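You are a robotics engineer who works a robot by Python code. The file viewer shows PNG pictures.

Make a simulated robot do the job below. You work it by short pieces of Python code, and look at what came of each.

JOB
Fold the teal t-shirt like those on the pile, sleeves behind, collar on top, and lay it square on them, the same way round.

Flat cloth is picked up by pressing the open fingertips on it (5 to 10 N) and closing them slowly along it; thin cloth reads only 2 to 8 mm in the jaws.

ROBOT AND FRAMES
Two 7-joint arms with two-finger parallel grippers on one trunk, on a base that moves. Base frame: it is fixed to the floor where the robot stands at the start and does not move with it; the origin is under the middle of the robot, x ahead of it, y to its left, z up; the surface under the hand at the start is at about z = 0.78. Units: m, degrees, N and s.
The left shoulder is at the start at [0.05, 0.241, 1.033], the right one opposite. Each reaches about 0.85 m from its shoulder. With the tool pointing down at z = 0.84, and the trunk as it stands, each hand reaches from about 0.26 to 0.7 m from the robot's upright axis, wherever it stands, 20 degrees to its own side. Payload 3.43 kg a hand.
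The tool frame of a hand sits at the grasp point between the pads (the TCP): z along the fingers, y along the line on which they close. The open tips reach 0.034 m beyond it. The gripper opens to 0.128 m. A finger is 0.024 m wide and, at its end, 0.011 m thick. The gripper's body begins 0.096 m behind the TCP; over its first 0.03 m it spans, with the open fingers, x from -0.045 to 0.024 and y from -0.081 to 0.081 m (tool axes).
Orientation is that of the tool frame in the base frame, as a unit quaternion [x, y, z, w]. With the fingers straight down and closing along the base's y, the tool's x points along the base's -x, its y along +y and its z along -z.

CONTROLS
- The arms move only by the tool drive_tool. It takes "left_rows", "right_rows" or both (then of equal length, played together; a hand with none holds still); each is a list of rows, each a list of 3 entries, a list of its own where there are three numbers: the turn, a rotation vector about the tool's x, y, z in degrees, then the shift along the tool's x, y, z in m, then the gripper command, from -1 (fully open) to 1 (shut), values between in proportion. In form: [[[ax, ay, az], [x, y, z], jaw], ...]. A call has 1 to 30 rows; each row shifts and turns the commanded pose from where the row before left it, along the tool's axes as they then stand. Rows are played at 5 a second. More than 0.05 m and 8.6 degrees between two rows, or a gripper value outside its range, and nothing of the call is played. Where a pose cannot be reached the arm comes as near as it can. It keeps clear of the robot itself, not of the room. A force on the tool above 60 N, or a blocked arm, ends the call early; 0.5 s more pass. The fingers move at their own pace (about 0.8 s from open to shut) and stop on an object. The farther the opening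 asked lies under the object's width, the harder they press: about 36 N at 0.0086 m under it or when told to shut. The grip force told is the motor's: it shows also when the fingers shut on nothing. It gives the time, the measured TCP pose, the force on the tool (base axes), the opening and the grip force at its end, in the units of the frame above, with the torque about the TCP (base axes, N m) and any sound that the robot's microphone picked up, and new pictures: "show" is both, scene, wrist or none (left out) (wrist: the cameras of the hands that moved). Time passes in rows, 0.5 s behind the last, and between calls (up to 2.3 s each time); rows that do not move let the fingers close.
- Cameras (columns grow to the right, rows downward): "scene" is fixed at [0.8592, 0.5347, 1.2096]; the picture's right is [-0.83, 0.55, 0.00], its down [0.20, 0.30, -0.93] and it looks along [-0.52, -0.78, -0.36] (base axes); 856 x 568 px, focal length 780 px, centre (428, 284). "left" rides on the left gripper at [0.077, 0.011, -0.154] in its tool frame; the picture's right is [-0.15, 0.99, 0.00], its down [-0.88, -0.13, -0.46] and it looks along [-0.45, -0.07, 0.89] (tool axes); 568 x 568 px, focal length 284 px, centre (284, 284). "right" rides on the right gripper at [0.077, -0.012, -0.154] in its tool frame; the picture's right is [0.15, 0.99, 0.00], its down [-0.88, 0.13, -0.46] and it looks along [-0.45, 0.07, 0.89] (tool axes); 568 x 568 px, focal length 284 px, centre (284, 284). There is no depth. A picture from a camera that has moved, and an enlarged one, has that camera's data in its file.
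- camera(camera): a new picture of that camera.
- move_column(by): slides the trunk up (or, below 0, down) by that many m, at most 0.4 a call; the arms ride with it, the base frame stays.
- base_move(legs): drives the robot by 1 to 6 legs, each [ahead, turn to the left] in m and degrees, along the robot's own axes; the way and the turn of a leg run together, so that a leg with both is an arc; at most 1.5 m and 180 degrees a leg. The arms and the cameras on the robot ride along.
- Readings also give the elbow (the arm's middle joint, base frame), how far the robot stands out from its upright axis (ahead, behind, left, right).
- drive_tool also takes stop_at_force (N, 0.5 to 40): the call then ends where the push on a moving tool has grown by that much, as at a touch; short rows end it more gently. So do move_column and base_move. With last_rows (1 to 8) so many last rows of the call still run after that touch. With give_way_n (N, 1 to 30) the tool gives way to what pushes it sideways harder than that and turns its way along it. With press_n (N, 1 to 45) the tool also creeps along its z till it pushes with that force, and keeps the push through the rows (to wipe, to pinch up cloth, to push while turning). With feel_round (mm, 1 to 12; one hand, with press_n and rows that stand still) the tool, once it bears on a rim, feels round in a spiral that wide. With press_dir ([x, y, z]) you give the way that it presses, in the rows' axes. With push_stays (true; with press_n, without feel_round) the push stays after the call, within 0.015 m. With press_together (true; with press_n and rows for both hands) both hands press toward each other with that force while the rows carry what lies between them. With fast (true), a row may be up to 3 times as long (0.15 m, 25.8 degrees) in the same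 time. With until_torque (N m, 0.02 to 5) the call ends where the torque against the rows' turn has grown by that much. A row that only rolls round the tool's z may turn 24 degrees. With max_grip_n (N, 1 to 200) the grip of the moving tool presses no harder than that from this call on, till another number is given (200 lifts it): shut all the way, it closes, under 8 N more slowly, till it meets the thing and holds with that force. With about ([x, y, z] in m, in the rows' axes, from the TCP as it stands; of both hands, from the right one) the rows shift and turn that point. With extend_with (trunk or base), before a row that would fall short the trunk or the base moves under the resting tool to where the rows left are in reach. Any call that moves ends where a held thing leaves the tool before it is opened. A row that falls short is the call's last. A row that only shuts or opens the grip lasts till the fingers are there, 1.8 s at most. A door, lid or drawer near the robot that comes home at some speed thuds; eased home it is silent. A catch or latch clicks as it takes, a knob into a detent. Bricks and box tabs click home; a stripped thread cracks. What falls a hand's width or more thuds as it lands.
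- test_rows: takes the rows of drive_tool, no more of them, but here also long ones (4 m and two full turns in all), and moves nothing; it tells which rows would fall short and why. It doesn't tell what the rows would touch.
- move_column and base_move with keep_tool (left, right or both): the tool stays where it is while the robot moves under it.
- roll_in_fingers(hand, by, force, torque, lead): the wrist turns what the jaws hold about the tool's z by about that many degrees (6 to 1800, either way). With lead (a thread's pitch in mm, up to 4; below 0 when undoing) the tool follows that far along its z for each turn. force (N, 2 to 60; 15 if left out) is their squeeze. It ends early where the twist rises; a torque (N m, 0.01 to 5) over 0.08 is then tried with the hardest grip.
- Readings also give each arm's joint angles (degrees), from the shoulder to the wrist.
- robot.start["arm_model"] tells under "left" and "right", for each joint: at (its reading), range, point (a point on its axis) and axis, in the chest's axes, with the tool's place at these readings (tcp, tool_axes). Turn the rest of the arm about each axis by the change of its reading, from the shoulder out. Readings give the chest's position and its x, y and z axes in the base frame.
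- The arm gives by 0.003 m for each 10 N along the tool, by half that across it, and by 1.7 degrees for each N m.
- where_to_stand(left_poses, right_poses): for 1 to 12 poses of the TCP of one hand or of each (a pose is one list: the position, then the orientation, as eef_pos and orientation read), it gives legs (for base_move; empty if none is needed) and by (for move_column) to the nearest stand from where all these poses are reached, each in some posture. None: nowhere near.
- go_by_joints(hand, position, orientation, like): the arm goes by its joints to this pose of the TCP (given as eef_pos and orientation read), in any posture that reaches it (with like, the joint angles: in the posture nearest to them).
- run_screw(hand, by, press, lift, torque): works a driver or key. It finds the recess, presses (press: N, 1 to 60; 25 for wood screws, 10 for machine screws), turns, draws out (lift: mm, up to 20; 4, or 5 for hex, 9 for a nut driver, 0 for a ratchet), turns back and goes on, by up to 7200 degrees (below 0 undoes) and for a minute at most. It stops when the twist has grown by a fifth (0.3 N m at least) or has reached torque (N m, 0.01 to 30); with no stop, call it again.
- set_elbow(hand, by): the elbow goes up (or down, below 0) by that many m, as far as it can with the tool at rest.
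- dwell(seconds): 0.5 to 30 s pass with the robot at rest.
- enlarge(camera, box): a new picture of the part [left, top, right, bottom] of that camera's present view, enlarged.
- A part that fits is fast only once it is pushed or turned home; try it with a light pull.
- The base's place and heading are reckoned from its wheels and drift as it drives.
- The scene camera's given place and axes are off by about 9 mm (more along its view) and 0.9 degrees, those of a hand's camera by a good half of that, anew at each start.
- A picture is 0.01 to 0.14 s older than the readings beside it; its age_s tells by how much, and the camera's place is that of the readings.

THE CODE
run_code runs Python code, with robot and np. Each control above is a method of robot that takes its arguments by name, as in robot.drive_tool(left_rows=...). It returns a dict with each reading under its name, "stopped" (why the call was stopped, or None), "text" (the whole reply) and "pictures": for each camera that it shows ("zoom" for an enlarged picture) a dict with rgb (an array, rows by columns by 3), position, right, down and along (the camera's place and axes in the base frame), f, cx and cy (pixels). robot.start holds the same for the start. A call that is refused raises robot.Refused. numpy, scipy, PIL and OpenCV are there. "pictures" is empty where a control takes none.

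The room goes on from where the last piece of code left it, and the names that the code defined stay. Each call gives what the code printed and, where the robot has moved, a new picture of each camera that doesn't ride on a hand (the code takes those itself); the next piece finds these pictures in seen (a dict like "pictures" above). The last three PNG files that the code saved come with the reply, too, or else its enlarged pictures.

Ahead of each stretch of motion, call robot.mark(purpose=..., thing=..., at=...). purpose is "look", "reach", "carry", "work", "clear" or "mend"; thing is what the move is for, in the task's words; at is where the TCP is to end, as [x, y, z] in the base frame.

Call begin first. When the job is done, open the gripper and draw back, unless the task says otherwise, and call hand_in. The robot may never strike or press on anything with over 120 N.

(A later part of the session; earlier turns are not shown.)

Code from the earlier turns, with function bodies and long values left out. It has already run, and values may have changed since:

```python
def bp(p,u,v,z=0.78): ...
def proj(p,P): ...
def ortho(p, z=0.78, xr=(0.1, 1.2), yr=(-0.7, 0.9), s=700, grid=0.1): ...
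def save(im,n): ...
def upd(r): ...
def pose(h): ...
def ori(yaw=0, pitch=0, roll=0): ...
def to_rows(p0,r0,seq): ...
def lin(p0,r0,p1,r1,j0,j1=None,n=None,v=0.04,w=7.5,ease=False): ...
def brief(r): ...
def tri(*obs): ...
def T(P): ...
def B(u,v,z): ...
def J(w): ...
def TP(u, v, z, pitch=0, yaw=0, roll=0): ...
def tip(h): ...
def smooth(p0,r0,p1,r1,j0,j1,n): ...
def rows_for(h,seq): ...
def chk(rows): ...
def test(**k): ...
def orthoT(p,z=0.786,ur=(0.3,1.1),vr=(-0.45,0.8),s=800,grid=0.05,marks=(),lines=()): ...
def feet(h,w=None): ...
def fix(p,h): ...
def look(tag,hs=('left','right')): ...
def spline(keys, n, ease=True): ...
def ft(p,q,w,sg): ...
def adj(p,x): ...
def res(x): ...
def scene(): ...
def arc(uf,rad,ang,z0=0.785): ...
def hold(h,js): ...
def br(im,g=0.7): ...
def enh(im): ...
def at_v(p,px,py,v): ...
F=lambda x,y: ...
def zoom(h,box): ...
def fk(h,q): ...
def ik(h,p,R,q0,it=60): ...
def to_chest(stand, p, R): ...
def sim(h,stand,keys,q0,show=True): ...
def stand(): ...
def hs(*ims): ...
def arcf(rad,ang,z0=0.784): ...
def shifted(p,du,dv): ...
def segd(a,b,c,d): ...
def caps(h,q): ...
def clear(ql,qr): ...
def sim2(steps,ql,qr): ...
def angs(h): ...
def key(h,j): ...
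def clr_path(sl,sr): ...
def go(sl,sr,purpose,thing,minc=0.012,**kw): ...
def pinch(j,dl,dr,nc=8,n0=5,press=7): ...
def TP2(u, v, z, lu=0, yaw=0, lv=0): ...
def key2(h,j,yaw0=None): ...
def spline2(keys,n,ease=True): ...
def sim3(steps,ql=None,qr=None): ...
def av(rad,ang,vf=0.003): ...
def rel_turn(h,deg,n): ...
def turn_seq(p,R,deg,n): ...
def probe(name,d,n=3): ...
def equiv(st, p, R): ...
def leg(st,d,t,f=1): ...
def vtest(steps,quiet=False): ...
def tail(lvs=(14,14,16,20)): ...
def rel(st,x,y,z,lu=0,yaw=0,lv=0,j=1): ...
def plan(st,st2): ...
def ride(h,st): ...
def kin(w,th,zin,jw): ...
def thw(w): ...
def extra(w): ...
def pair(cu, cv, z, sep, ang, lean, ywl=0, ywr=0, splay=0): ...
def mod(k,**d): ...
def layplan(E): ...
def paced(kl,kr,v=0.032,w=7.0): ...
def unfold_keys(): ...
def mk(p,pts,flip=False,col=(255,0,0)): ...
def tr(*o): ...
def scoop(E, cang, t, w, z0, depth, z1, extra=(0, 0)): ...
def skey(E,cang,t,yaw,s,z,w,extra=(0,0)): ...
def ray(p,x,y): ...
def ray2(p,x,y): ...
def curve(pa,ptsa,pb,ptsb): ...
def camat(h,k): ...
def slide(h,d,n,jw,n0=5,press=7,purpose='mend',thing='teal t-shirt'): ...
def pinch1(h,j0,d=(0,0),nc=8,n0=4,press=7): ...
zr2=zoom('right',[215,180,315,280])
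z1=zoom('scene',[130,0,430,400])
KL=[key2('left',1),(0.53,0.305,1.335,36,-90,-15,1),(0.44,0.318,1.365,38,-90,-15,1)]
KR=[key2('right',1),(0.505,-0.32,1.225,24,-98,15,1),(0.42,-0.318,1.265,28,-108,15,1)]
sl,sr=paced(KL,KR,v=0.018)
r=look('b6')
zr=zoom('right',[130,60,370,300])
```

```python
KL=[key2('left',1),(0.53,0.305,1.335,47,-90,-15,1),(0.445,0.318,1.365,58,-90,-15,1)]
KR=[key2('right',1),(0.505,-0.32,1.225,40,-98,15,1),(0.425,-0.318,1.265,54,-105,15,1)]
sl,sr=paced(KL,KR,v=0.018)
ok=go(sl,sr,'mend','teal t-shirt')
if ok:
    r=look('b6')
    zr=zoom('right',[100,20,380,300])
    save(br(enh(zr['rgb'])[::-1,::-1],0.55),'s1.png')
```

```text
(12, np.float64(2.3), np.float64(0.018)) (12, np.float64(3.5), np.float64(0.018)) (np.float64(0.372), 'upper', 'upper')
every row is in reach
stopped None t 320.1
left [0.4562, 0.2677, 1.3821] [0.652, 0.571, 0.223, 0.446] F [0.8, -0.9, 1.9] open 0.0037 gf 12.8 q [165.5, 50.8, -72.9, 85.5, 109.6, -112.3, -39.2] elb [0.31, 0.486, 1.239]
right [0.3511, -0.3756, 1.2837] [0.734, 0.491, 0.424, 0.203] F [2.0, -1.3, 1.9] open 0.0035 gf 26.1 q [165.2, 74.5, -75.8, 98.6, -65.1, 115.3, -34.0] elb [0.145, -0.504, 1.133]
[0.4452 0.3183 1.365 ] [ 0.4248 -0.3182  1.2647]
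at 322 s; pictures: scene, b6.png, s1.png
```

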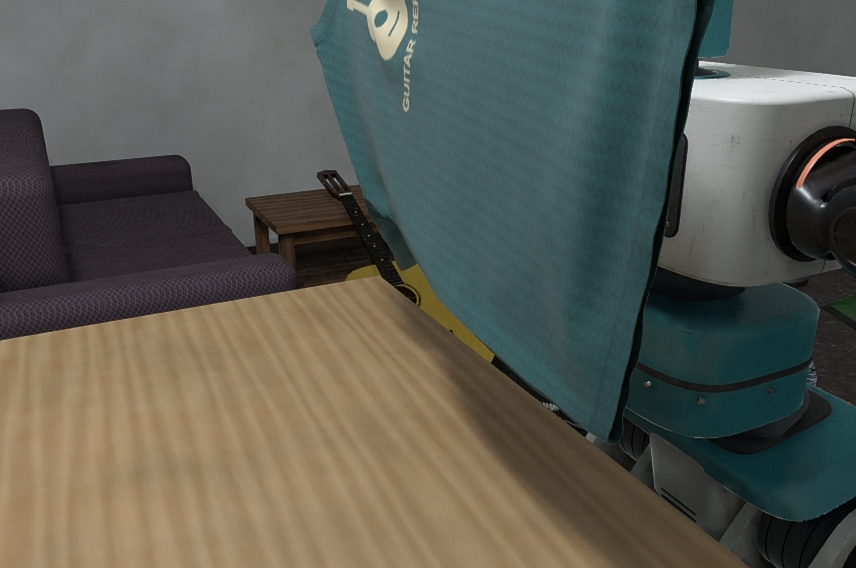

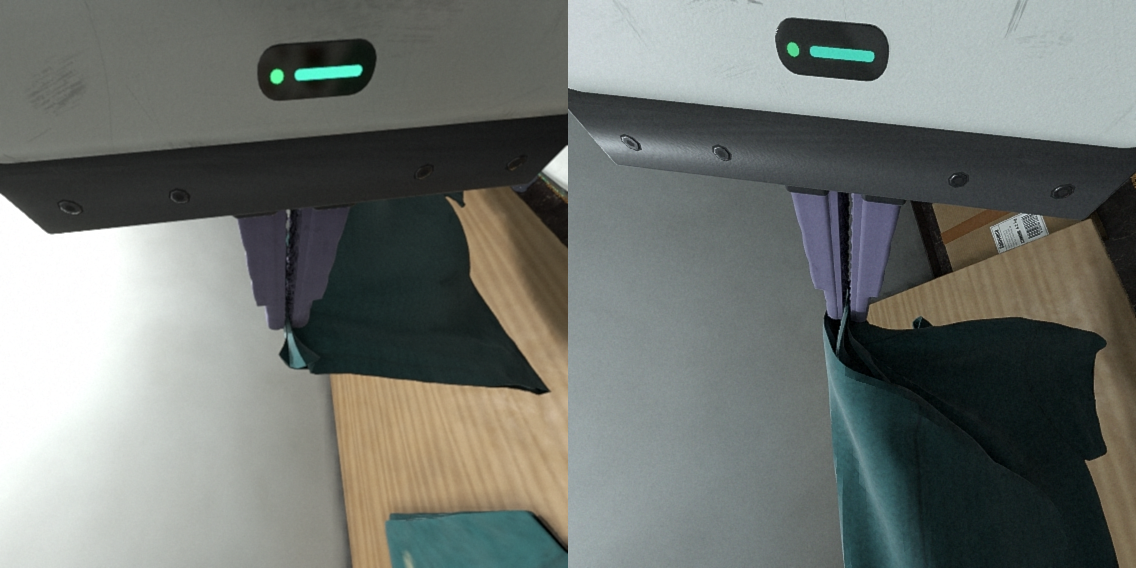

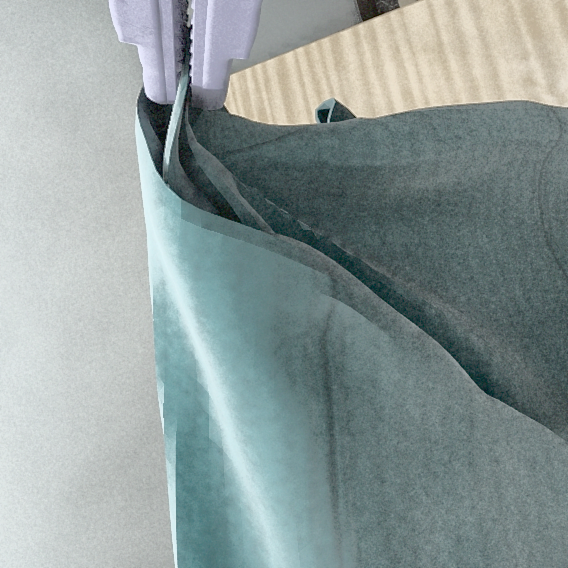

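```python
sc=scene()
z1=zoom('scene',[270,0,470,290]); save(br(enh(z1['rgb']),0.6),'s2.png'); print(z1['rgb'].shape)
tr((zr,*F(328,102)),(sc,313,35))
tr((r['left'],567-549,567-392),(sc,612,442))
tr((r['right'],567-(1106-568),567-341),(r['left'],567-463,567-192))
print(np.round(T(r['right']['position']),3))
```

```text
(568, 856, 3)
[ 0.4622 -0.3042  1.1464] [array([-2.5, -0.1]), array([-0.9, -0.6])]
[0.4625 0.2974 0.9103] [array([3. , 1.6]), array([4.7, 2.8])]
[ 0.3989 -0.2152  0.8193] [array([12.2, -1.7]), array([-6. ,  3.9])]
[ 0.272 -0.285  1.395]
at 322 s; pictures: s2.png
```

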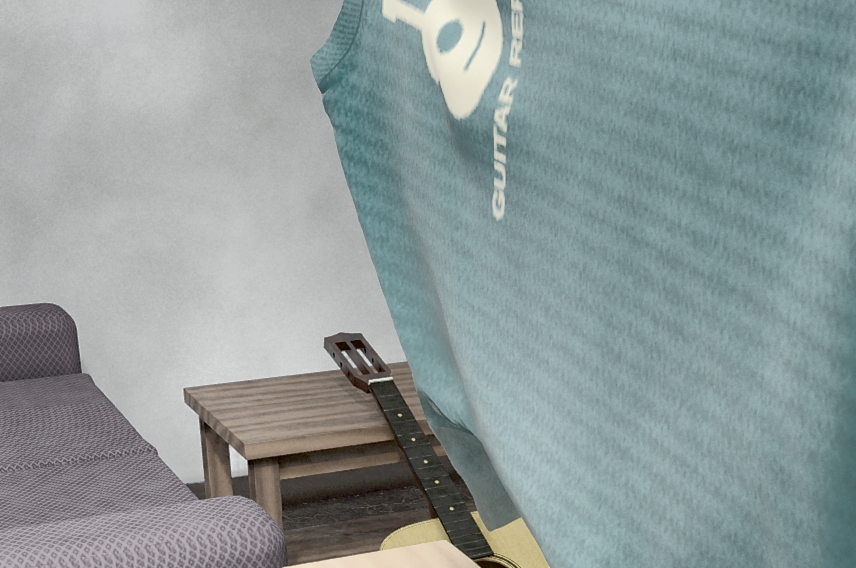

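```python
KL=[key2('left',1),(0.405,0.305,1.36,60,-90,-15,1),(0.43,0.298,1.335,58,-90,-15,1),(0.515,0.302,1.27,50,-90,-15,1),(0.615,0.320,1.18,44,-90,-15,1)]
KR=[key2('right',1),(0.388,-0.328,1.245,56,-105,15,1),(0.42,-0.334,1.205,52,-105,15,1),(0.505,-0.329,1.13,42,-105,15,1),(0.60,-0.305,1.04,32,-105,15,1)]
for a,b in zip(KL,KR): print(round(float(np.linalg.norm(np.array(a[:3])-np.array(b[:3]))),3))
sl,sr=paced(KL,KR,v=0.016)
ok=go(sl,sr,'mend','teal t-shirt')
if ok:
    r=look('b7')
    zr=zoom('right',[60,80,340,360])
    save(br(enh(zr['rgb'])[::-1,::-1],0.55),'s1.png')
```

```text
0.645
0.644
0.645
0.646
0.641
(23, np.float64(1.2), np.float64(0.016)) (23, np.float64(1.4), np.float64(0.016)) (np.float64(0.372), 'upper', 'upper')
right hand would fall short: row 2, 3 (row 2: joint 1, 6 at its end (1 is at the shoulder); short by 0.009 m and 0.0 degrees; another posture of the arm reaches the last pose; with extend_with the robot looks for a place from which the rows are in reach)
NOT MOVED
at 322 s; pictures: scene
```

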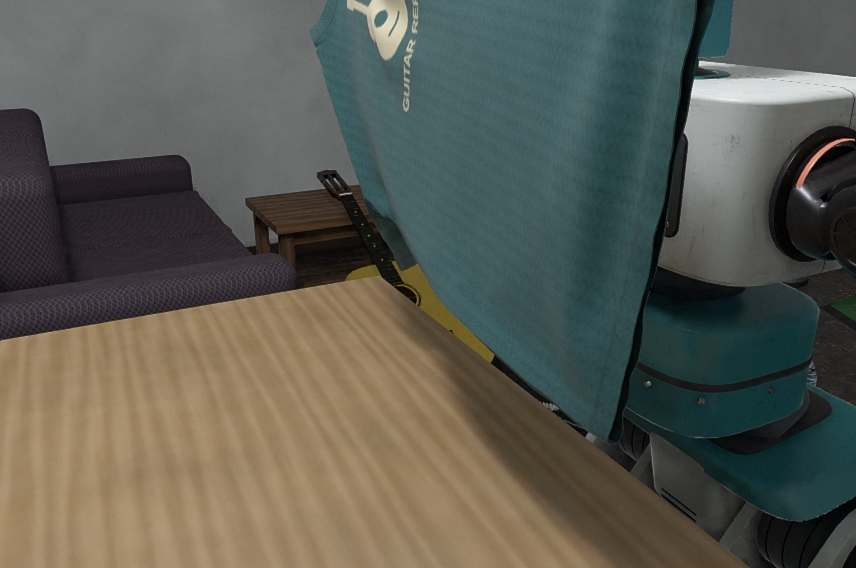

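```python
KL=[key2('left',1),(0.41,0.305,1.36,61,-90,-15,1),(0.43,0.298,1.335,58,-90,-15,1),(0.515,0.302,1.27,50,-90,-15,1),(0.615,0.320,1.18,44,-90,-15,1)]
KR=[key2('right',1),(0.392,-0.328,1.245,62,-105,15,1),(0.42,-0.334,1.205,56,-105,15,1),(0.505,-0.329,1.13,43,-105,15,1),(0.60,-0.305,1.04,32,-105,15,1)]
sl,sr=paced(KL,KR,v=0.016)
ok=go(sl,sr,'mend','teal t-shirt')
if ok:
    r=look('b7')
    zr=zoom('right',[60,80,340,360])
    save(br(enh(zr['rgb'])[::-1,::-1],0.55),'s1.png')
```

```text
(23, np.float64(1.3), np.float64(0.016)) (23, np.float64(3.2), np.float64(0.016)) (np.float64(0.372), 'upper', 'upper')
every row is in reach
stopped None t 328.0
left [0.63, 0.2473, 1.2049] [0.691, 0.607, 0.151, 0.364] F [-0.5, -0.3, 1.5] open 0.0037 gf 12.3 q [138.5, 61.7, -81.8, 101.2, 104.0, -92.3, -42.8] elb [0.374, 0.513, 1.159]
right [0.5357, -0.3872, 1.0678] [0.794, 0.526, 0.292, 0.087] F [-1.2, -0.8, 0.4] open 0.0034 gf 25.6 q [125.1, 79.7, -84.4, 107.1, -74.7, 90.6, -42.3] elb [0.182, -0.518, 1.079]
[0.6151 0.3206 1.1814] [ 0.6002 -0.3048  1.0401]
at 329 s; pictures: scene, b7.png, s1.png
```

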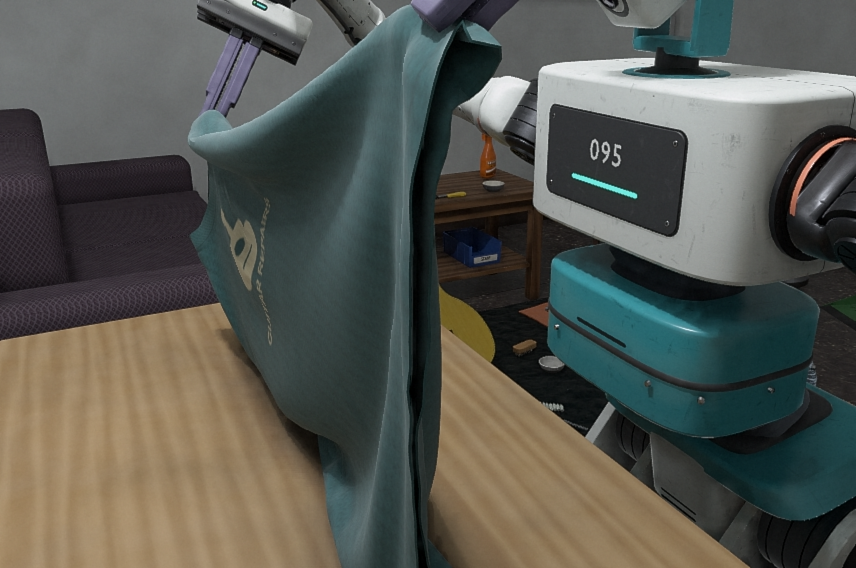

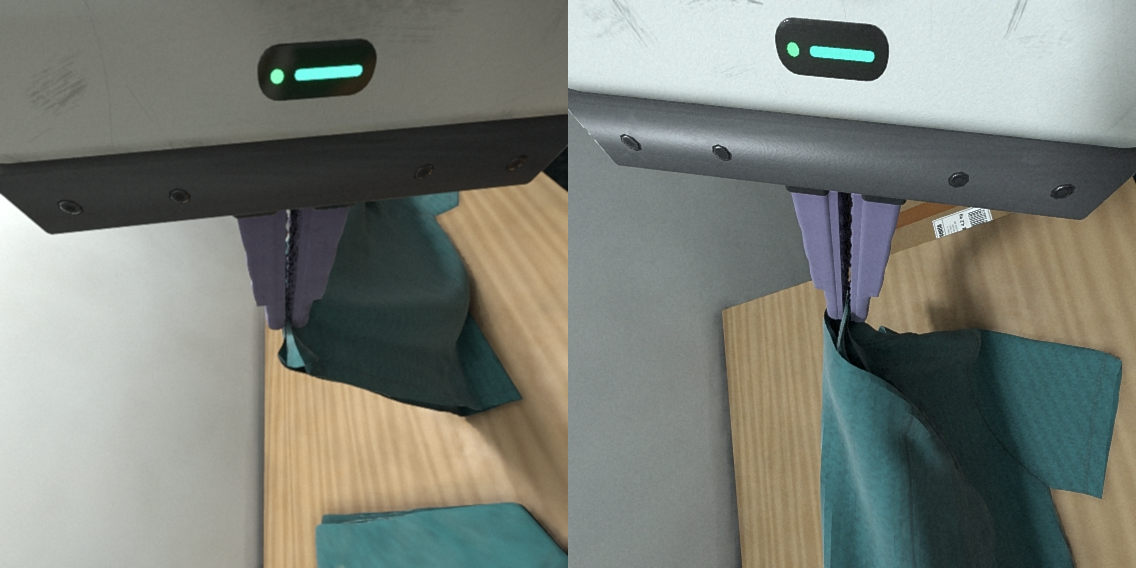

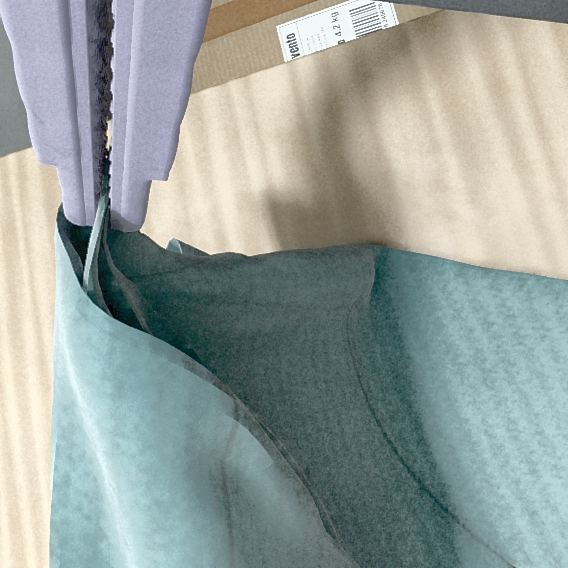

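```python
sc=scene()
tr((zr,*F(172,241)),(sc,190,236))
R_=lambda x,y,zz=0.785: np.round(T(bp(r['right'],567-(x-568),567-y,zz)),3)
L_=lambda x,y,zz=0.785: np.round(T(bp(r['left'],567-x,567-y,zz)),3)
print('tip',R_(1121,355),'cuff',R_(1101,498),'armpit',R_(1052,488),'sh',R_(980,331,0.79),'edge',R_(1075,567))
print('hem',L_(522,398),L_(470,312),L_(465,415))
z1=zoom('scene',[170,100,320,400]); save(br(enh(z1['rgb']),0.6),'s2.png')
```

```text
[ 0.6341 -0.2915  0.9186] [array([-1.9, -0.1]), array([-0.9, -0.3])]
tip [ 0.414 -0.21   0.785] cuff [ 0.477 -0.064  0.785] armpit [ 0.521 -0.071  0.785] sh [ 0.549 -0.264  0.79 ] edge [0.522 0.008 0.785]
hem [0.549 0.319 0.785] [0.552 0.175 0.785] [0.627 0.323 0.785]
at 329 s; pictures: s2.png
```

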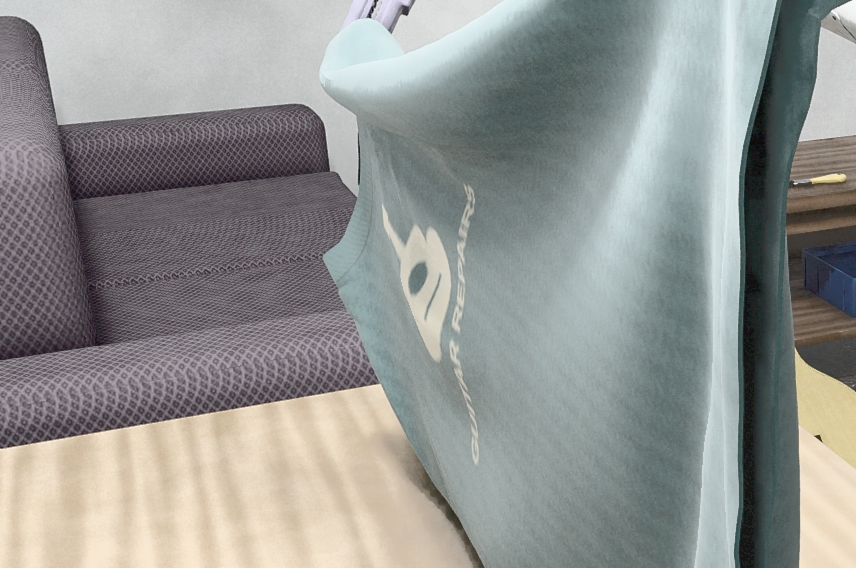

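```python
KL=[key2('left',1),(0.69,0.297,1.12,42,-90,-15,1),(0.765,0.292,1.05,42,-90,-15,1),(0.81,0.322,1.005,42,-90,-15,1),(0.845,0.348,0.968,42,-90,-15,1)]
KR=[key2('right',1),(0.665,-0.33,0.98,28,-105,12,1),(0.735,-0.335,0.912,26,-102,10,1),(0.775,-0.305,0.872,25,-100,8,1),(0.806,-0.28,0.838,25,-97,6,1)]
for a,b in zip(KL,KR): print(round(float(np.linalg.norm(np.array(a[:3])-np.array(b[:3]))),3))
sl,sr=paced(KL,KR,v=0.016)
ok=go(sl,sr,'mend','teal t-shirt')
if ok:
    r=look('b8')
    o2=orthoT(r['right'],z=0.786,ur=(0.38,0.95),vr=(-0.45,0.1),s=1500)
    save(br(np.array(o2),0.7),'s3.png')
```

```text
0.641
0.643
0.643
0.642
0.642
(22, np.float64(0.4), np.float64(0.016)) (22, np.float64(1.2), np.float64(0.015)) (np.float64(0.372), 'upper', 'upper')
every row is in reach
stopped None t 333.6
left [0.8613, 0.2427, 0.9913] [0.697, 0.608, 0.138, 0.355] F [0.0, -0.6, 3.5] open 0.0037 gf 12.3 q [108.1, 51.8, -95.3, 77.5, 93.5, -56.7, -62.5] elb [0.46, 0.468, 1.098]
right [0.7473, -0.3843, 0.8678] [0.769, 0.599, 0.19, 0.116] F [-0.4, -2.9, 2.6] open 0.0034 gf 26.5 q [100.2, 47.9, -98.4, 71.7, -87.5, 66.0, -59.6] elb [0.351, -0.456, 1.071]
[0.8441 0.3463 0.9672] [ 0.8059 -0.2785  0.8372]
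at 334 s; pictures: scene, b8.png, s3.png
```

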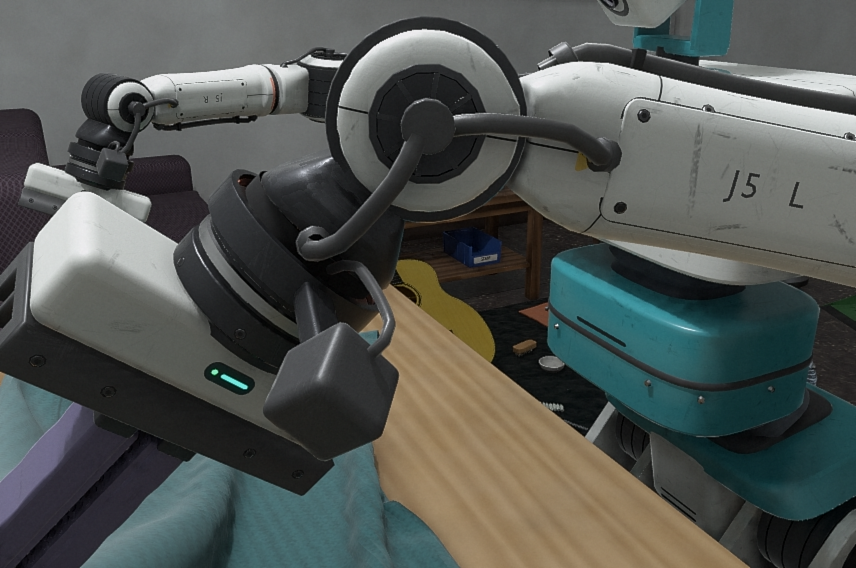

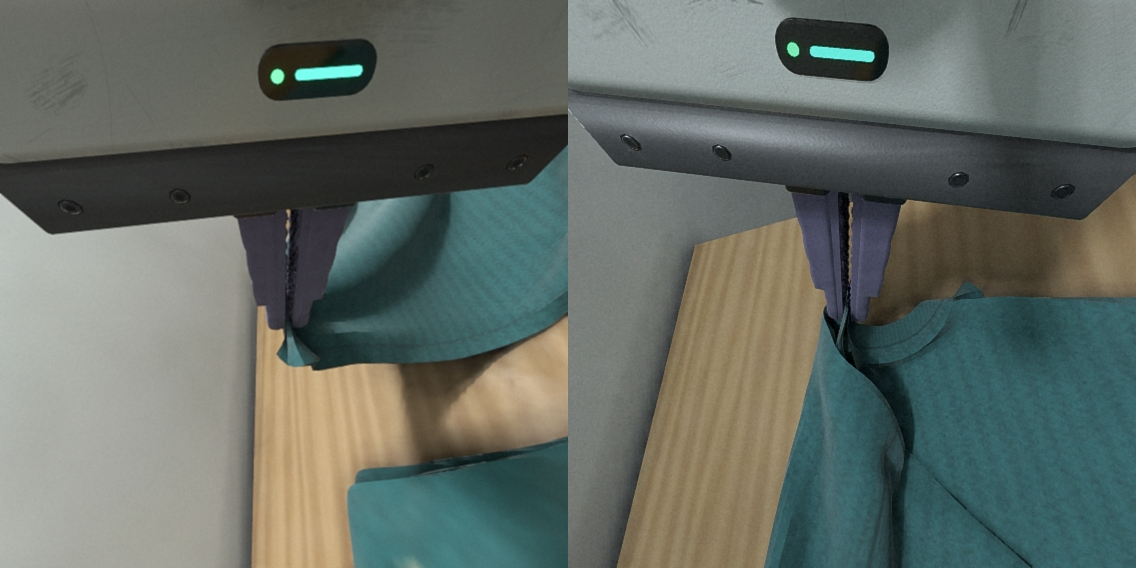

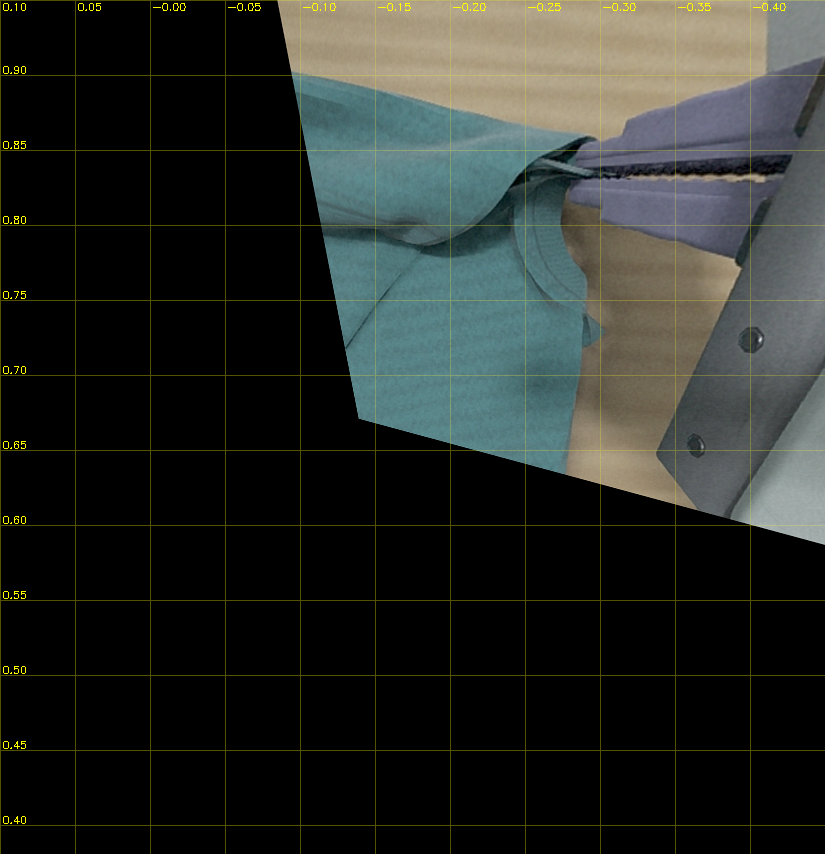

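```python
KL=[key2('left',1),(0.885,0.335,0.935,44,-90,-15,1),(0.925,0.315,0.895,46,-90,-15,1)]
KR=[key2('right',1),(0.835,-0.298,0.818,25,-95,6,1),(0.858,-0.322,0.803,25,-92,6,1)]
for a,b in zip(KL,KR): print(round(float(np.linalg.norm(np.array(a[:3])-np.array(b[:3]))),3))
sl,sr=paced(KL,KR,v=0.013)
ok=go(sl,sr,'mend','teal t-shirt')
if ok:
    r=look('b9')
    zr=zoom('right',[60,170,330,340])
    save(br(enh(zr['rgb'])[::-1,::-1],0.6),'s1.png')
```

```text
0.639
0.646
0.647
(10, np.float64(0.5), np.float64(0.013)) (10, np.float64(0.7), np.float64(0.01)) (np.float64(0.372), 'upper', 'upper')
every row is in reach
stopped None t 336.6
left [0.9361, 0.2013, 0.9173] [0.687, 0.602, 0.16, 0.373] F [-0.9, -0.1, 2.5] open 0.0037 gf 12.5 q [96.5, 38.5, -94.3, 60.1, 90.5, -44.5, -66.5] elb [0.507, 0.407, 1.062]
right [0.7925, -0.4339, 0.8338] [0.746, 0.628, 0.183, 0.126] F [-0.7, -0.6, 1.7] open 0.0034 gf 25.8 q [93.6, 38.8, -95.7, 46.9, -82.9, 63.7, -80.9] elb [0.391, -0.423, 1.048]
[0.9253 0.3156 0.8945] [ 0.8573 -0.3219  0.8032]
at 337 s; pictures: scene, b9.png, s1.png
```

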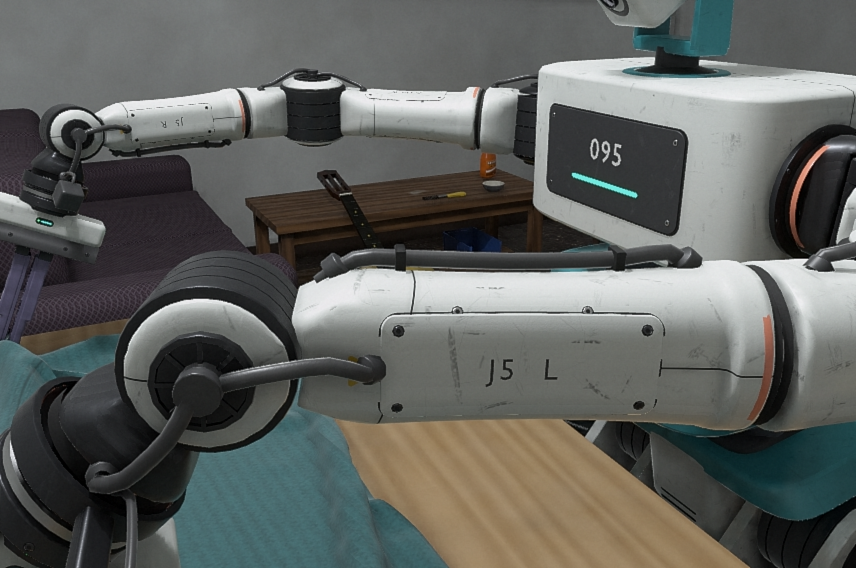

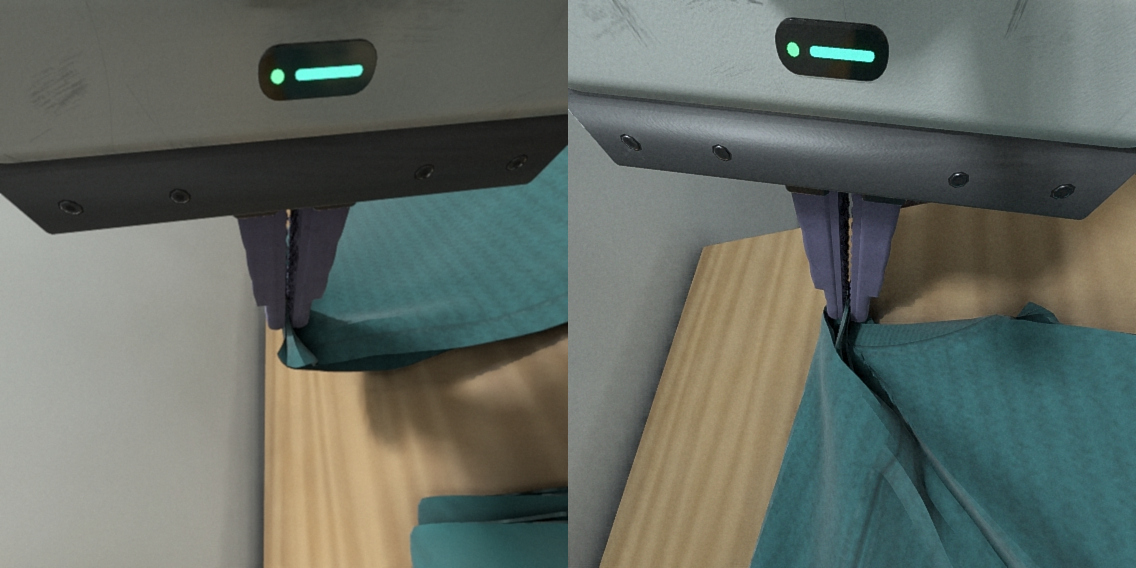

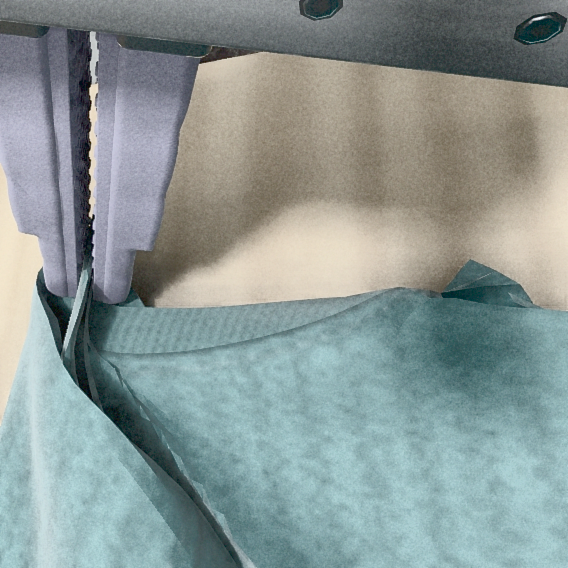

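```python
kl0=key2('left',1); k0=key2('right',1)
k1=mod(k0,z=0.800); k1=tuple(k1[:6])+(J(0.028),)
sr=spline2([k0,k1],4)
KR=[k1,(0.845,-0.325,0.84,22,-92,4,J(0.034)),(0.76,-0.24,0.92,10,-85,0,J(0.034)),(0.69,-0.15,0.93,3,-75,0,J(0.034))]
sr+=paced([kl0]*4,KR,v=0.028)[1]
sl=hold('left',[1]*len(sr))
ok=go(sl,sr,'reach','teal t-shirt: far sleeve')
if ok:
    r=look('c1',('right',)); sc=scene()
    o2=orthoT(r['right'],z=0.788,ur=(0.38,1.0),vr=(-0.45,0.15),s=1500,lines=feet('right'))
    save(br(np.array(o2),0.7),'s3.png')
```

```text
(16, np.float64(0.0), np.float64(0.0)) (16, np.float64(3.0), np.float64(0.027)) (np.float64(0.372), 'upper', 'upper')
every row is in reach
stopped None t 341.4
left [0.936, 0.2013, 0.9173] [0.687, 0.602, 0.16, 0.373] F [-1.1, 0.0, 2.7] open 0.0037 gf 12.0 q [96.6, 38.5, -94.3, 60.1, 90.6, -44.6, -66.5] elb [0.507, 0.407, 1.061]
right [0.6625, -0.2403, 0.9646] [0.659, 0.752, 0.015, 0.02] F [-0.2, -3.3, 0.9] open 0.0344 gf 0.1 q [112.8, 31.1, -96.5, 72.8, -74.7, 98.6, -63.7] elb [0.397, -0.388, 1.138]
[0.9252 0.3155 0.8945] [ 0.6902 -0.1505  0.9306]
at 341 s; pictures: scene, c1.png, s3.png
```

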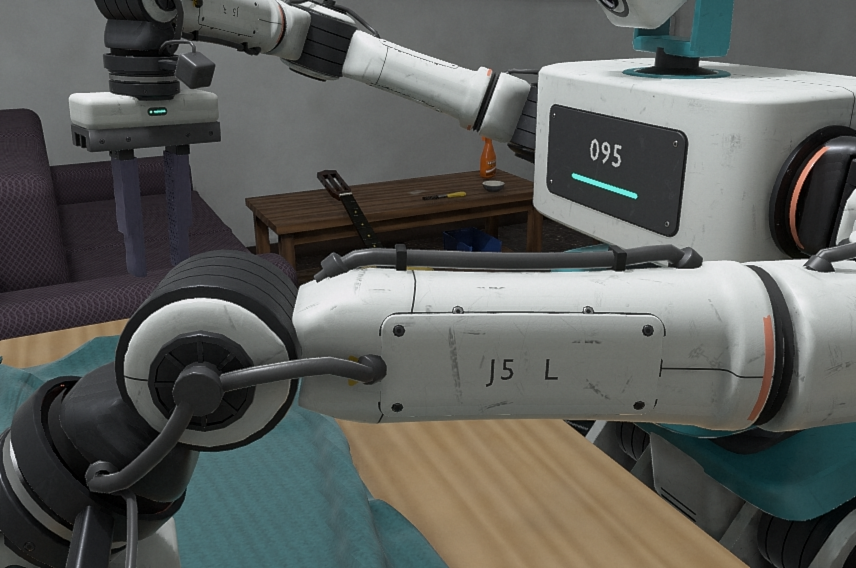

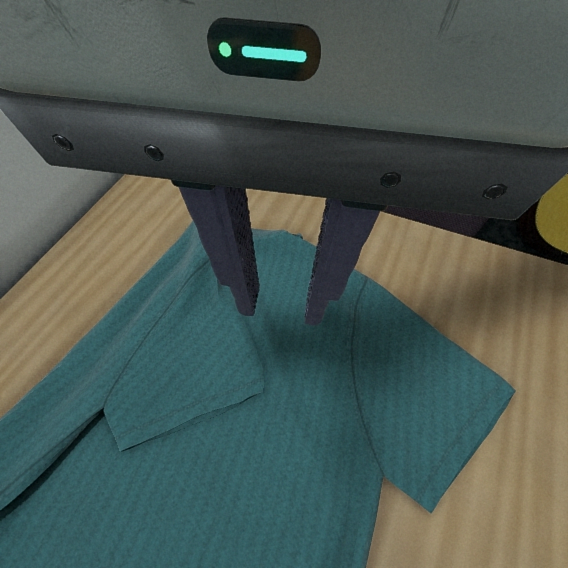

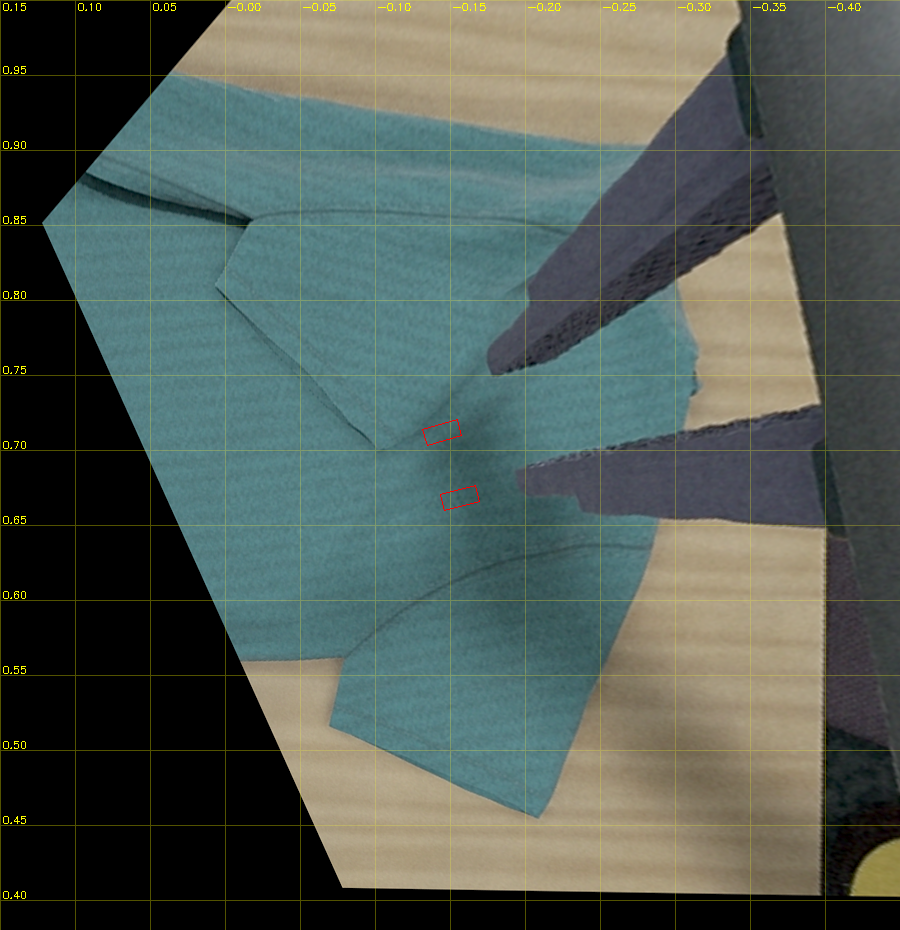

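```python
rl=look('c2',('left',))
o1=orthoT(rl['left'],z=0.786,ur=(0.5,1.05),vr=(-0.1,0.5),s=1200)
o3=orthoT(sc,z=0.786,ur=(0.4,0.95),vr=(-0.35,0.3),s=1108)
a1=np.array(o1); a3=np.array(o3); w=min(a1.shape[1],a3.shape[1])
save(np.vstack([br(a1,0.7)[:,:w],br(a3,0.7)[:,:w]]),'s3.png')
zr=zoom('right',[250,120,370,240]); save(br(enh(zr['rgb'])[::-1,::-1],0.8),'s1.png')
```

```text
at 341 s; pictures: c2.png, s3.png, s1.png
```

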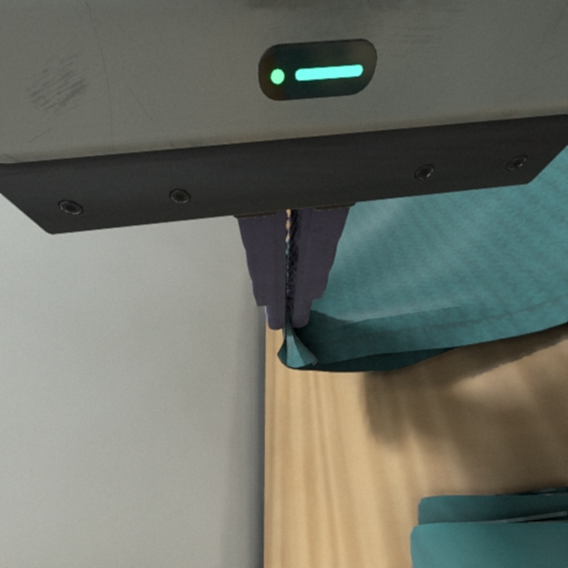

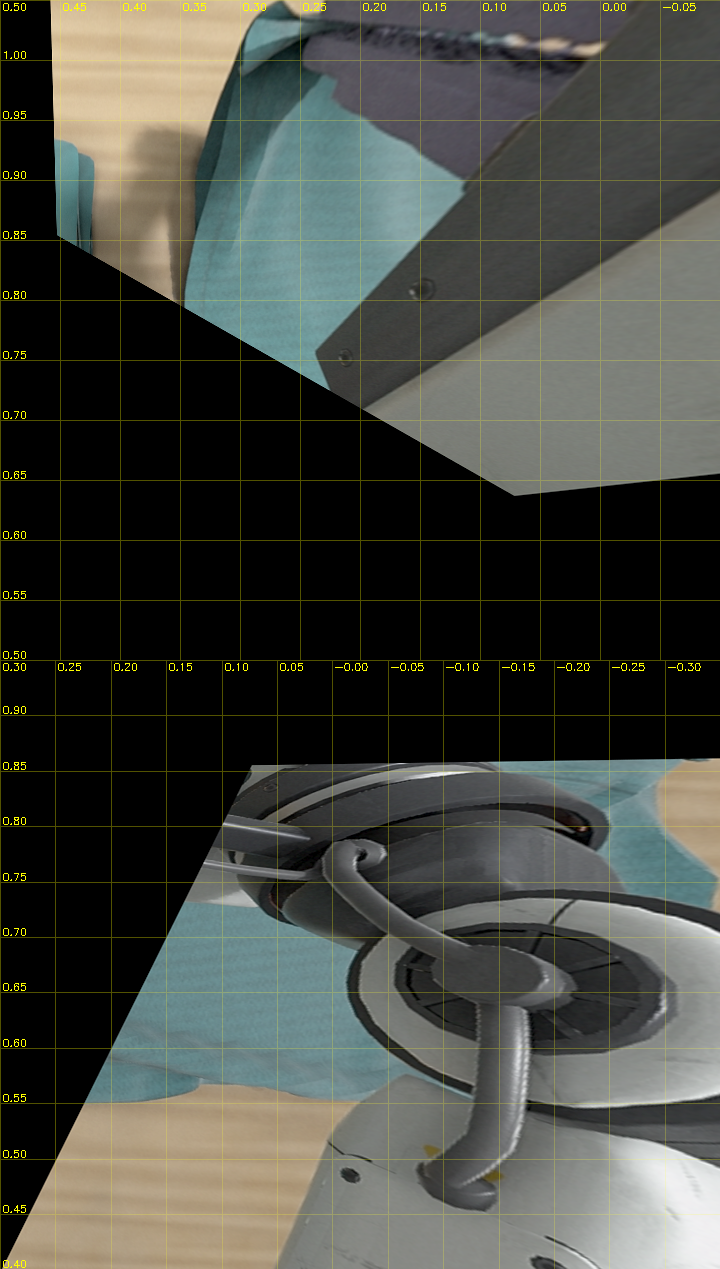

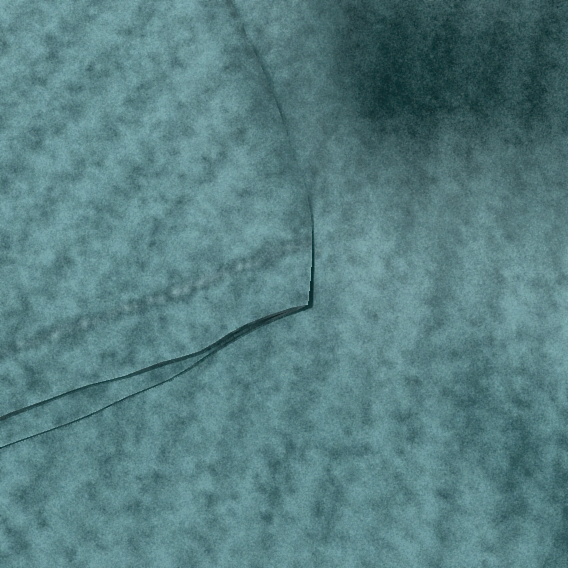

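```python
Pt=T(bp(zr,*F(311,305),0.787)); print(Pt)
j32=J(0.032)
KR=[key2('right',J(0.034)),(Pt[0]+0.022,Pt[1]-0.008,0.86,3,-88,0,j32),(Pt[0]+0.024,Pt[1]-0.002,0.805,3,-92,0,j32)]
sl,sr=paced([kl0]*3,KR,v=0.022)
ok=go(sl,sr,'reach','teal t-shirt: far sleeve')
zr0=zr; zr=zoom('right',[215,170,355,310]); 
a=np.array(orthoT(zr,z=0.787,ur=(0.66,0.78),vr=(-0.16,-0.04),s=4700,grid=0.02,lines=feet('right')))
save(hs(br(enh(zr['rgb'])[::-1,::-1],0.8),br(a,0.7)),'s1.png')
```

```text
[ 0.69972181 -0.10229854  0.787     ]
(8, np.float64(0.0), np.float64(0.0)) (8, np.float64(3.3), np.float64(0.021)) (np.float64(0.303), 'rail', 'cam')
every row is in reach
stopped None t 343.5
left [0.936, 0.2013, 0.9172] [0.687, 0.602, 0.16, 0.373] F [0.0, -0.5, 2.9] open 0.0037 gf 12.5 q [96.6, 38.5, -94.3, 60.1, 90.6, -44.6, -66.5] elb [0.507, 0.407, 1.061]
right [0.7016, -0.1995, 0.8388] [0.764, 0.645, 0.016, 0.019] F [-1.5, -2.3, 2.2] open 0.0314 gf 0.0 q [100.5, 23.5, -100.8, 68.1, -80.6, 85.6, -44.7] elb [0.435, -0.356, 1.083]
[0.9252 0.3155 0.8944] [ 0.7235 -0.105   0.8048]
at 344 s; pictures: scene, s1.png
```

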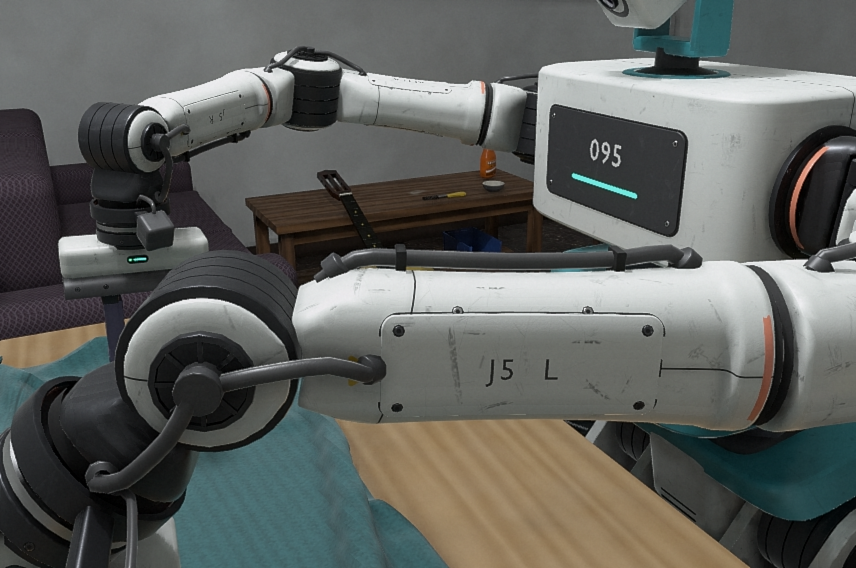

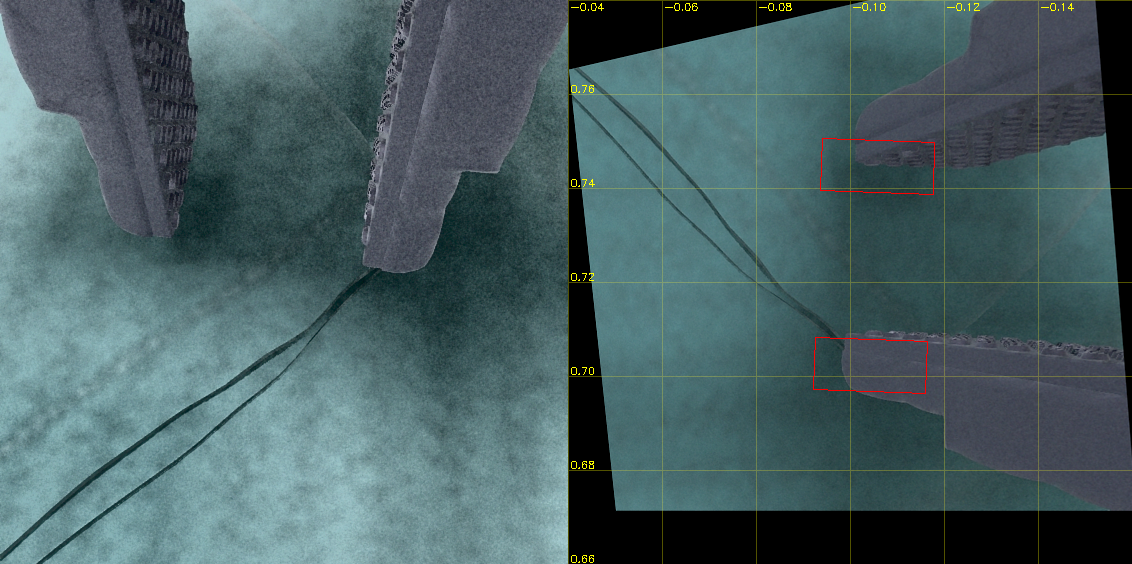

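```python
KR=[key2('right',j32),(0.726,-0.109,0.790,3,-92,0,j32)]
sr=spline2(KR,3); sl=hold('left',[1]*3)
ok=go(sl,sr,'reach','teal t-shirt: far sleeve')
pinch1('right',j32,d=(-0.012,0),nc=7,n0=3,press=6)
k0=key2('right',1)
KR=[k0,(0.735,-0.112,0.835,12,-92,0,1)]
sr=spline2(KR,4); sl=hold('left',[1]*4)
ok=go(sl,sr,'work','teal t-shirt: far sleeve')
r=look('c3',('right',))
zr=zoom('right',[185,130,385,330]); save(br(enh(zr['rgb'])[::-1,::-1],0.7),'s1.png')
```

```text
(3, np.float64(0.0), np.float64(0.0)) (3, np.float64(0.1), np.float64(0.006)) (np.float64(0.304), 'rail', 'cam')
every row is in reach
stopped None t 344.7
left [0.936, 0.2013, 0.9172] [0.687, 0.602, 0.16, 0.373] F [0.9, -0.8, 3.3] open 0.0037 gf 12.5 q [96.6, 38.5, -94.3, 60.1, 90.6, -44.6, -66.5] elb [0.507, 0.407, 1.061]
right [0.7037, -0.204, 0.824] [0.764, 0.645, 0.016, 0.019] F [-0.8, -2.2, 3.3] open 0.0314 gf 0.0 q [99.1, 23.8, -101.2, 67.8, -81.4, 84.2, -45.4] elb [0.435, -0.357, 1.076]
[0.9252 0.3155 0.8944] [ 0.7262 -0.1092  0.79  ]
stopped None t 347.6
left [0.9358, 0.2014, 0.9173] [0.687, 0.602, 0.16, 0.373] F [0.5, -0.2, 2.3] open 0.0037 gf 12.6 q [96.6, 38.5, -94.3, 60.1, 90.6, -44.6, -66.5] elb [0.507, 0.407, 1.061]
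right [0.6924, -0.2025, 0.8188] [0.764, 0.644, 0.021, 0.019] F [2.2, -1.7, 6.3] open 0.0018 gf 26.4 q [98.9, 26.1, -101.3, 72.6, -82.1, 82.9, -42.8] elb [0.429, -0.368, 1.075]
[ 0.7150161  -0.10895921  0.78485458]
(4, np.float64(0.0), np.float64(0.0)) (4, np.float64(2.6), np.float64(0.015)) (np.float64(0.31), 'rail', 'cam')
every row is in reach
stopped None t 348.8
left [0.936, 0.2014, 0.9172] [0.687, 0.602, 0.16, 0.373] F [0.3, 0.3, 1.8] open 0.0037 gf 12.7 q [96.6, 38.5, -94.3, 60.1, 90.6, -44.6, -66.5] elb [0.507, 0.407, 1.061]
right [0.7066, -0.2068, 0.8673] [0.759, 0.643, 0.068, 0.078] F [-1.2, -3.1, 0.8] open 0.0018 gf 26.9 q [104.0, 28.6, -100.2, 78.3, -86.4, 81.5, -39.4] elb [0.417, -0.379, 1.098]
[0.9251 0.3156 0.8944] [ 0.7347 -0.1117  0.834 ]
at 349 s; pictures: scene, c3.png, s1.png
```

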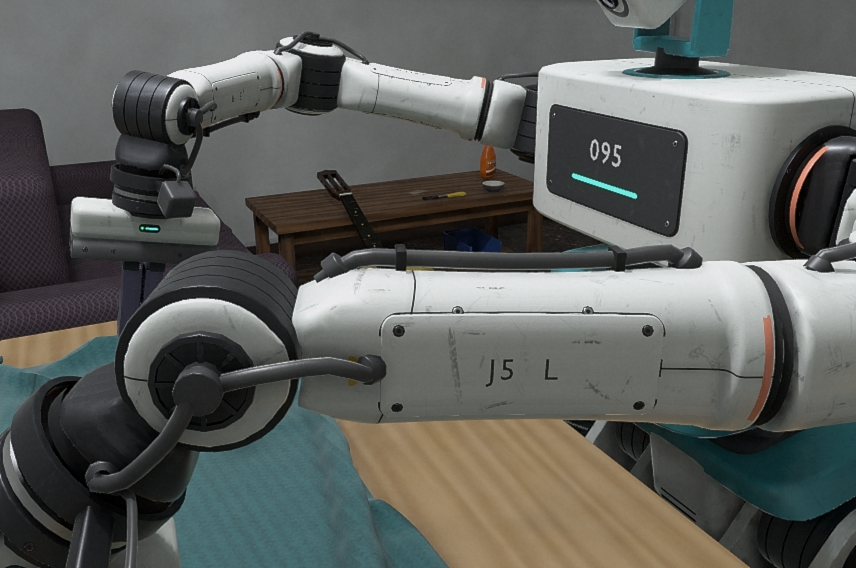

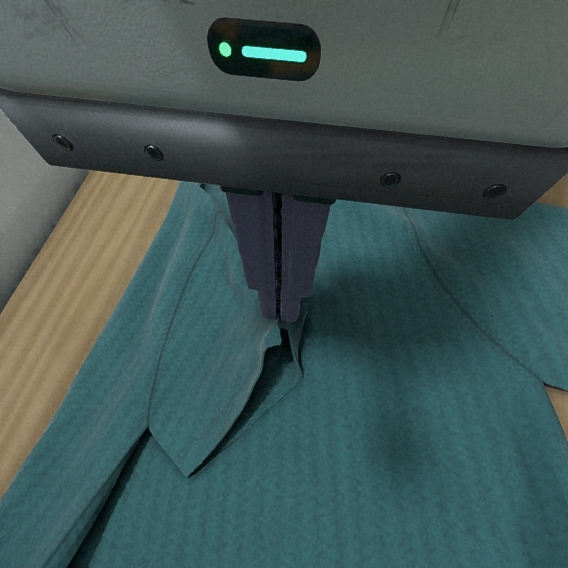

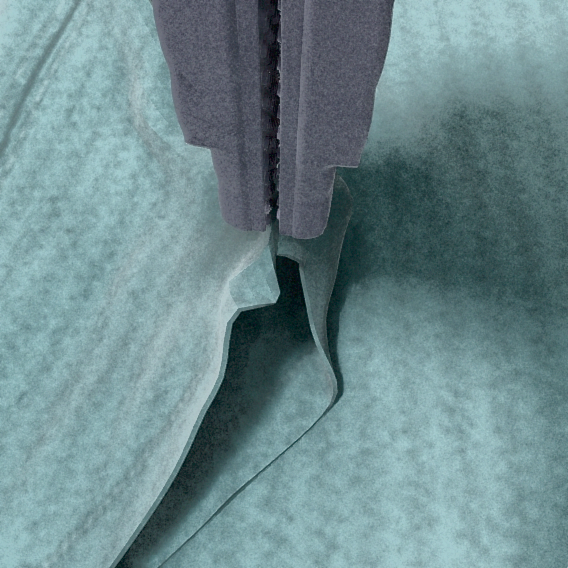

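```python
KR=[key2('right',1),(0.795,-0.135,0.93,28,-92,0,1),(0.90,-0.158,0.988,45,-92,0,1),(0.995,-0.163,0.985,60,-92,0,1)]
KL=[key2('left',1),(0.935,0.315,0.888,47,-90,-15,1),(0.95,0.314,0.878,49,-90,-15,1),(0.965,0.313,0.866,52,-90,-15,1)]
for a,b in zip(KL,KR): print(round(float(np.linalg.norm(np.array(a[:3])-np.array(b[:3]))),3))
sl,sr=paced(KL,KR,v=0.024)
ok=go(sl,sr,'work','teal t-shirt: far side fold')
if ok:
    r=look('c4'); sc=scene()
```

```text
0.472
0.473
0.487
0.492
(15, np.float64(0.8), np.float64(0.005)) (15, np.float64(3.8), np.float64(0.023)) (np.float64(0.322), 'rail', 'cam')
every row is in reach
stopped None t 352.4
left [0.972, 0.1933, 0.8857] [0.669, 0.586, 0.194, 0.413] F [0.0, -0.4, 3.0] open 0.0037 gf 12.6 q [91.4, 34.0, -95.5, 52.5, 89.8, -32.8, -69.0] elb [0.519, 0.385, 1.038]
right [0.9348, -0.2895, 1.0021] [0.661, 0.561, 0.336, 0.368] F [-1.9, 0.0, 1.7] open 0.0018 gf 27.1 q [101.8, 19.7, -98.0, 45.9, -112.1, 42.5, -49.2] elb [0.442, -0.337, 1.091]
[0.9644 0.3125 0.8659] [ 0.9943 -0.1632  0.985 ]
at 354 s; pictures: scene, c4.png
```

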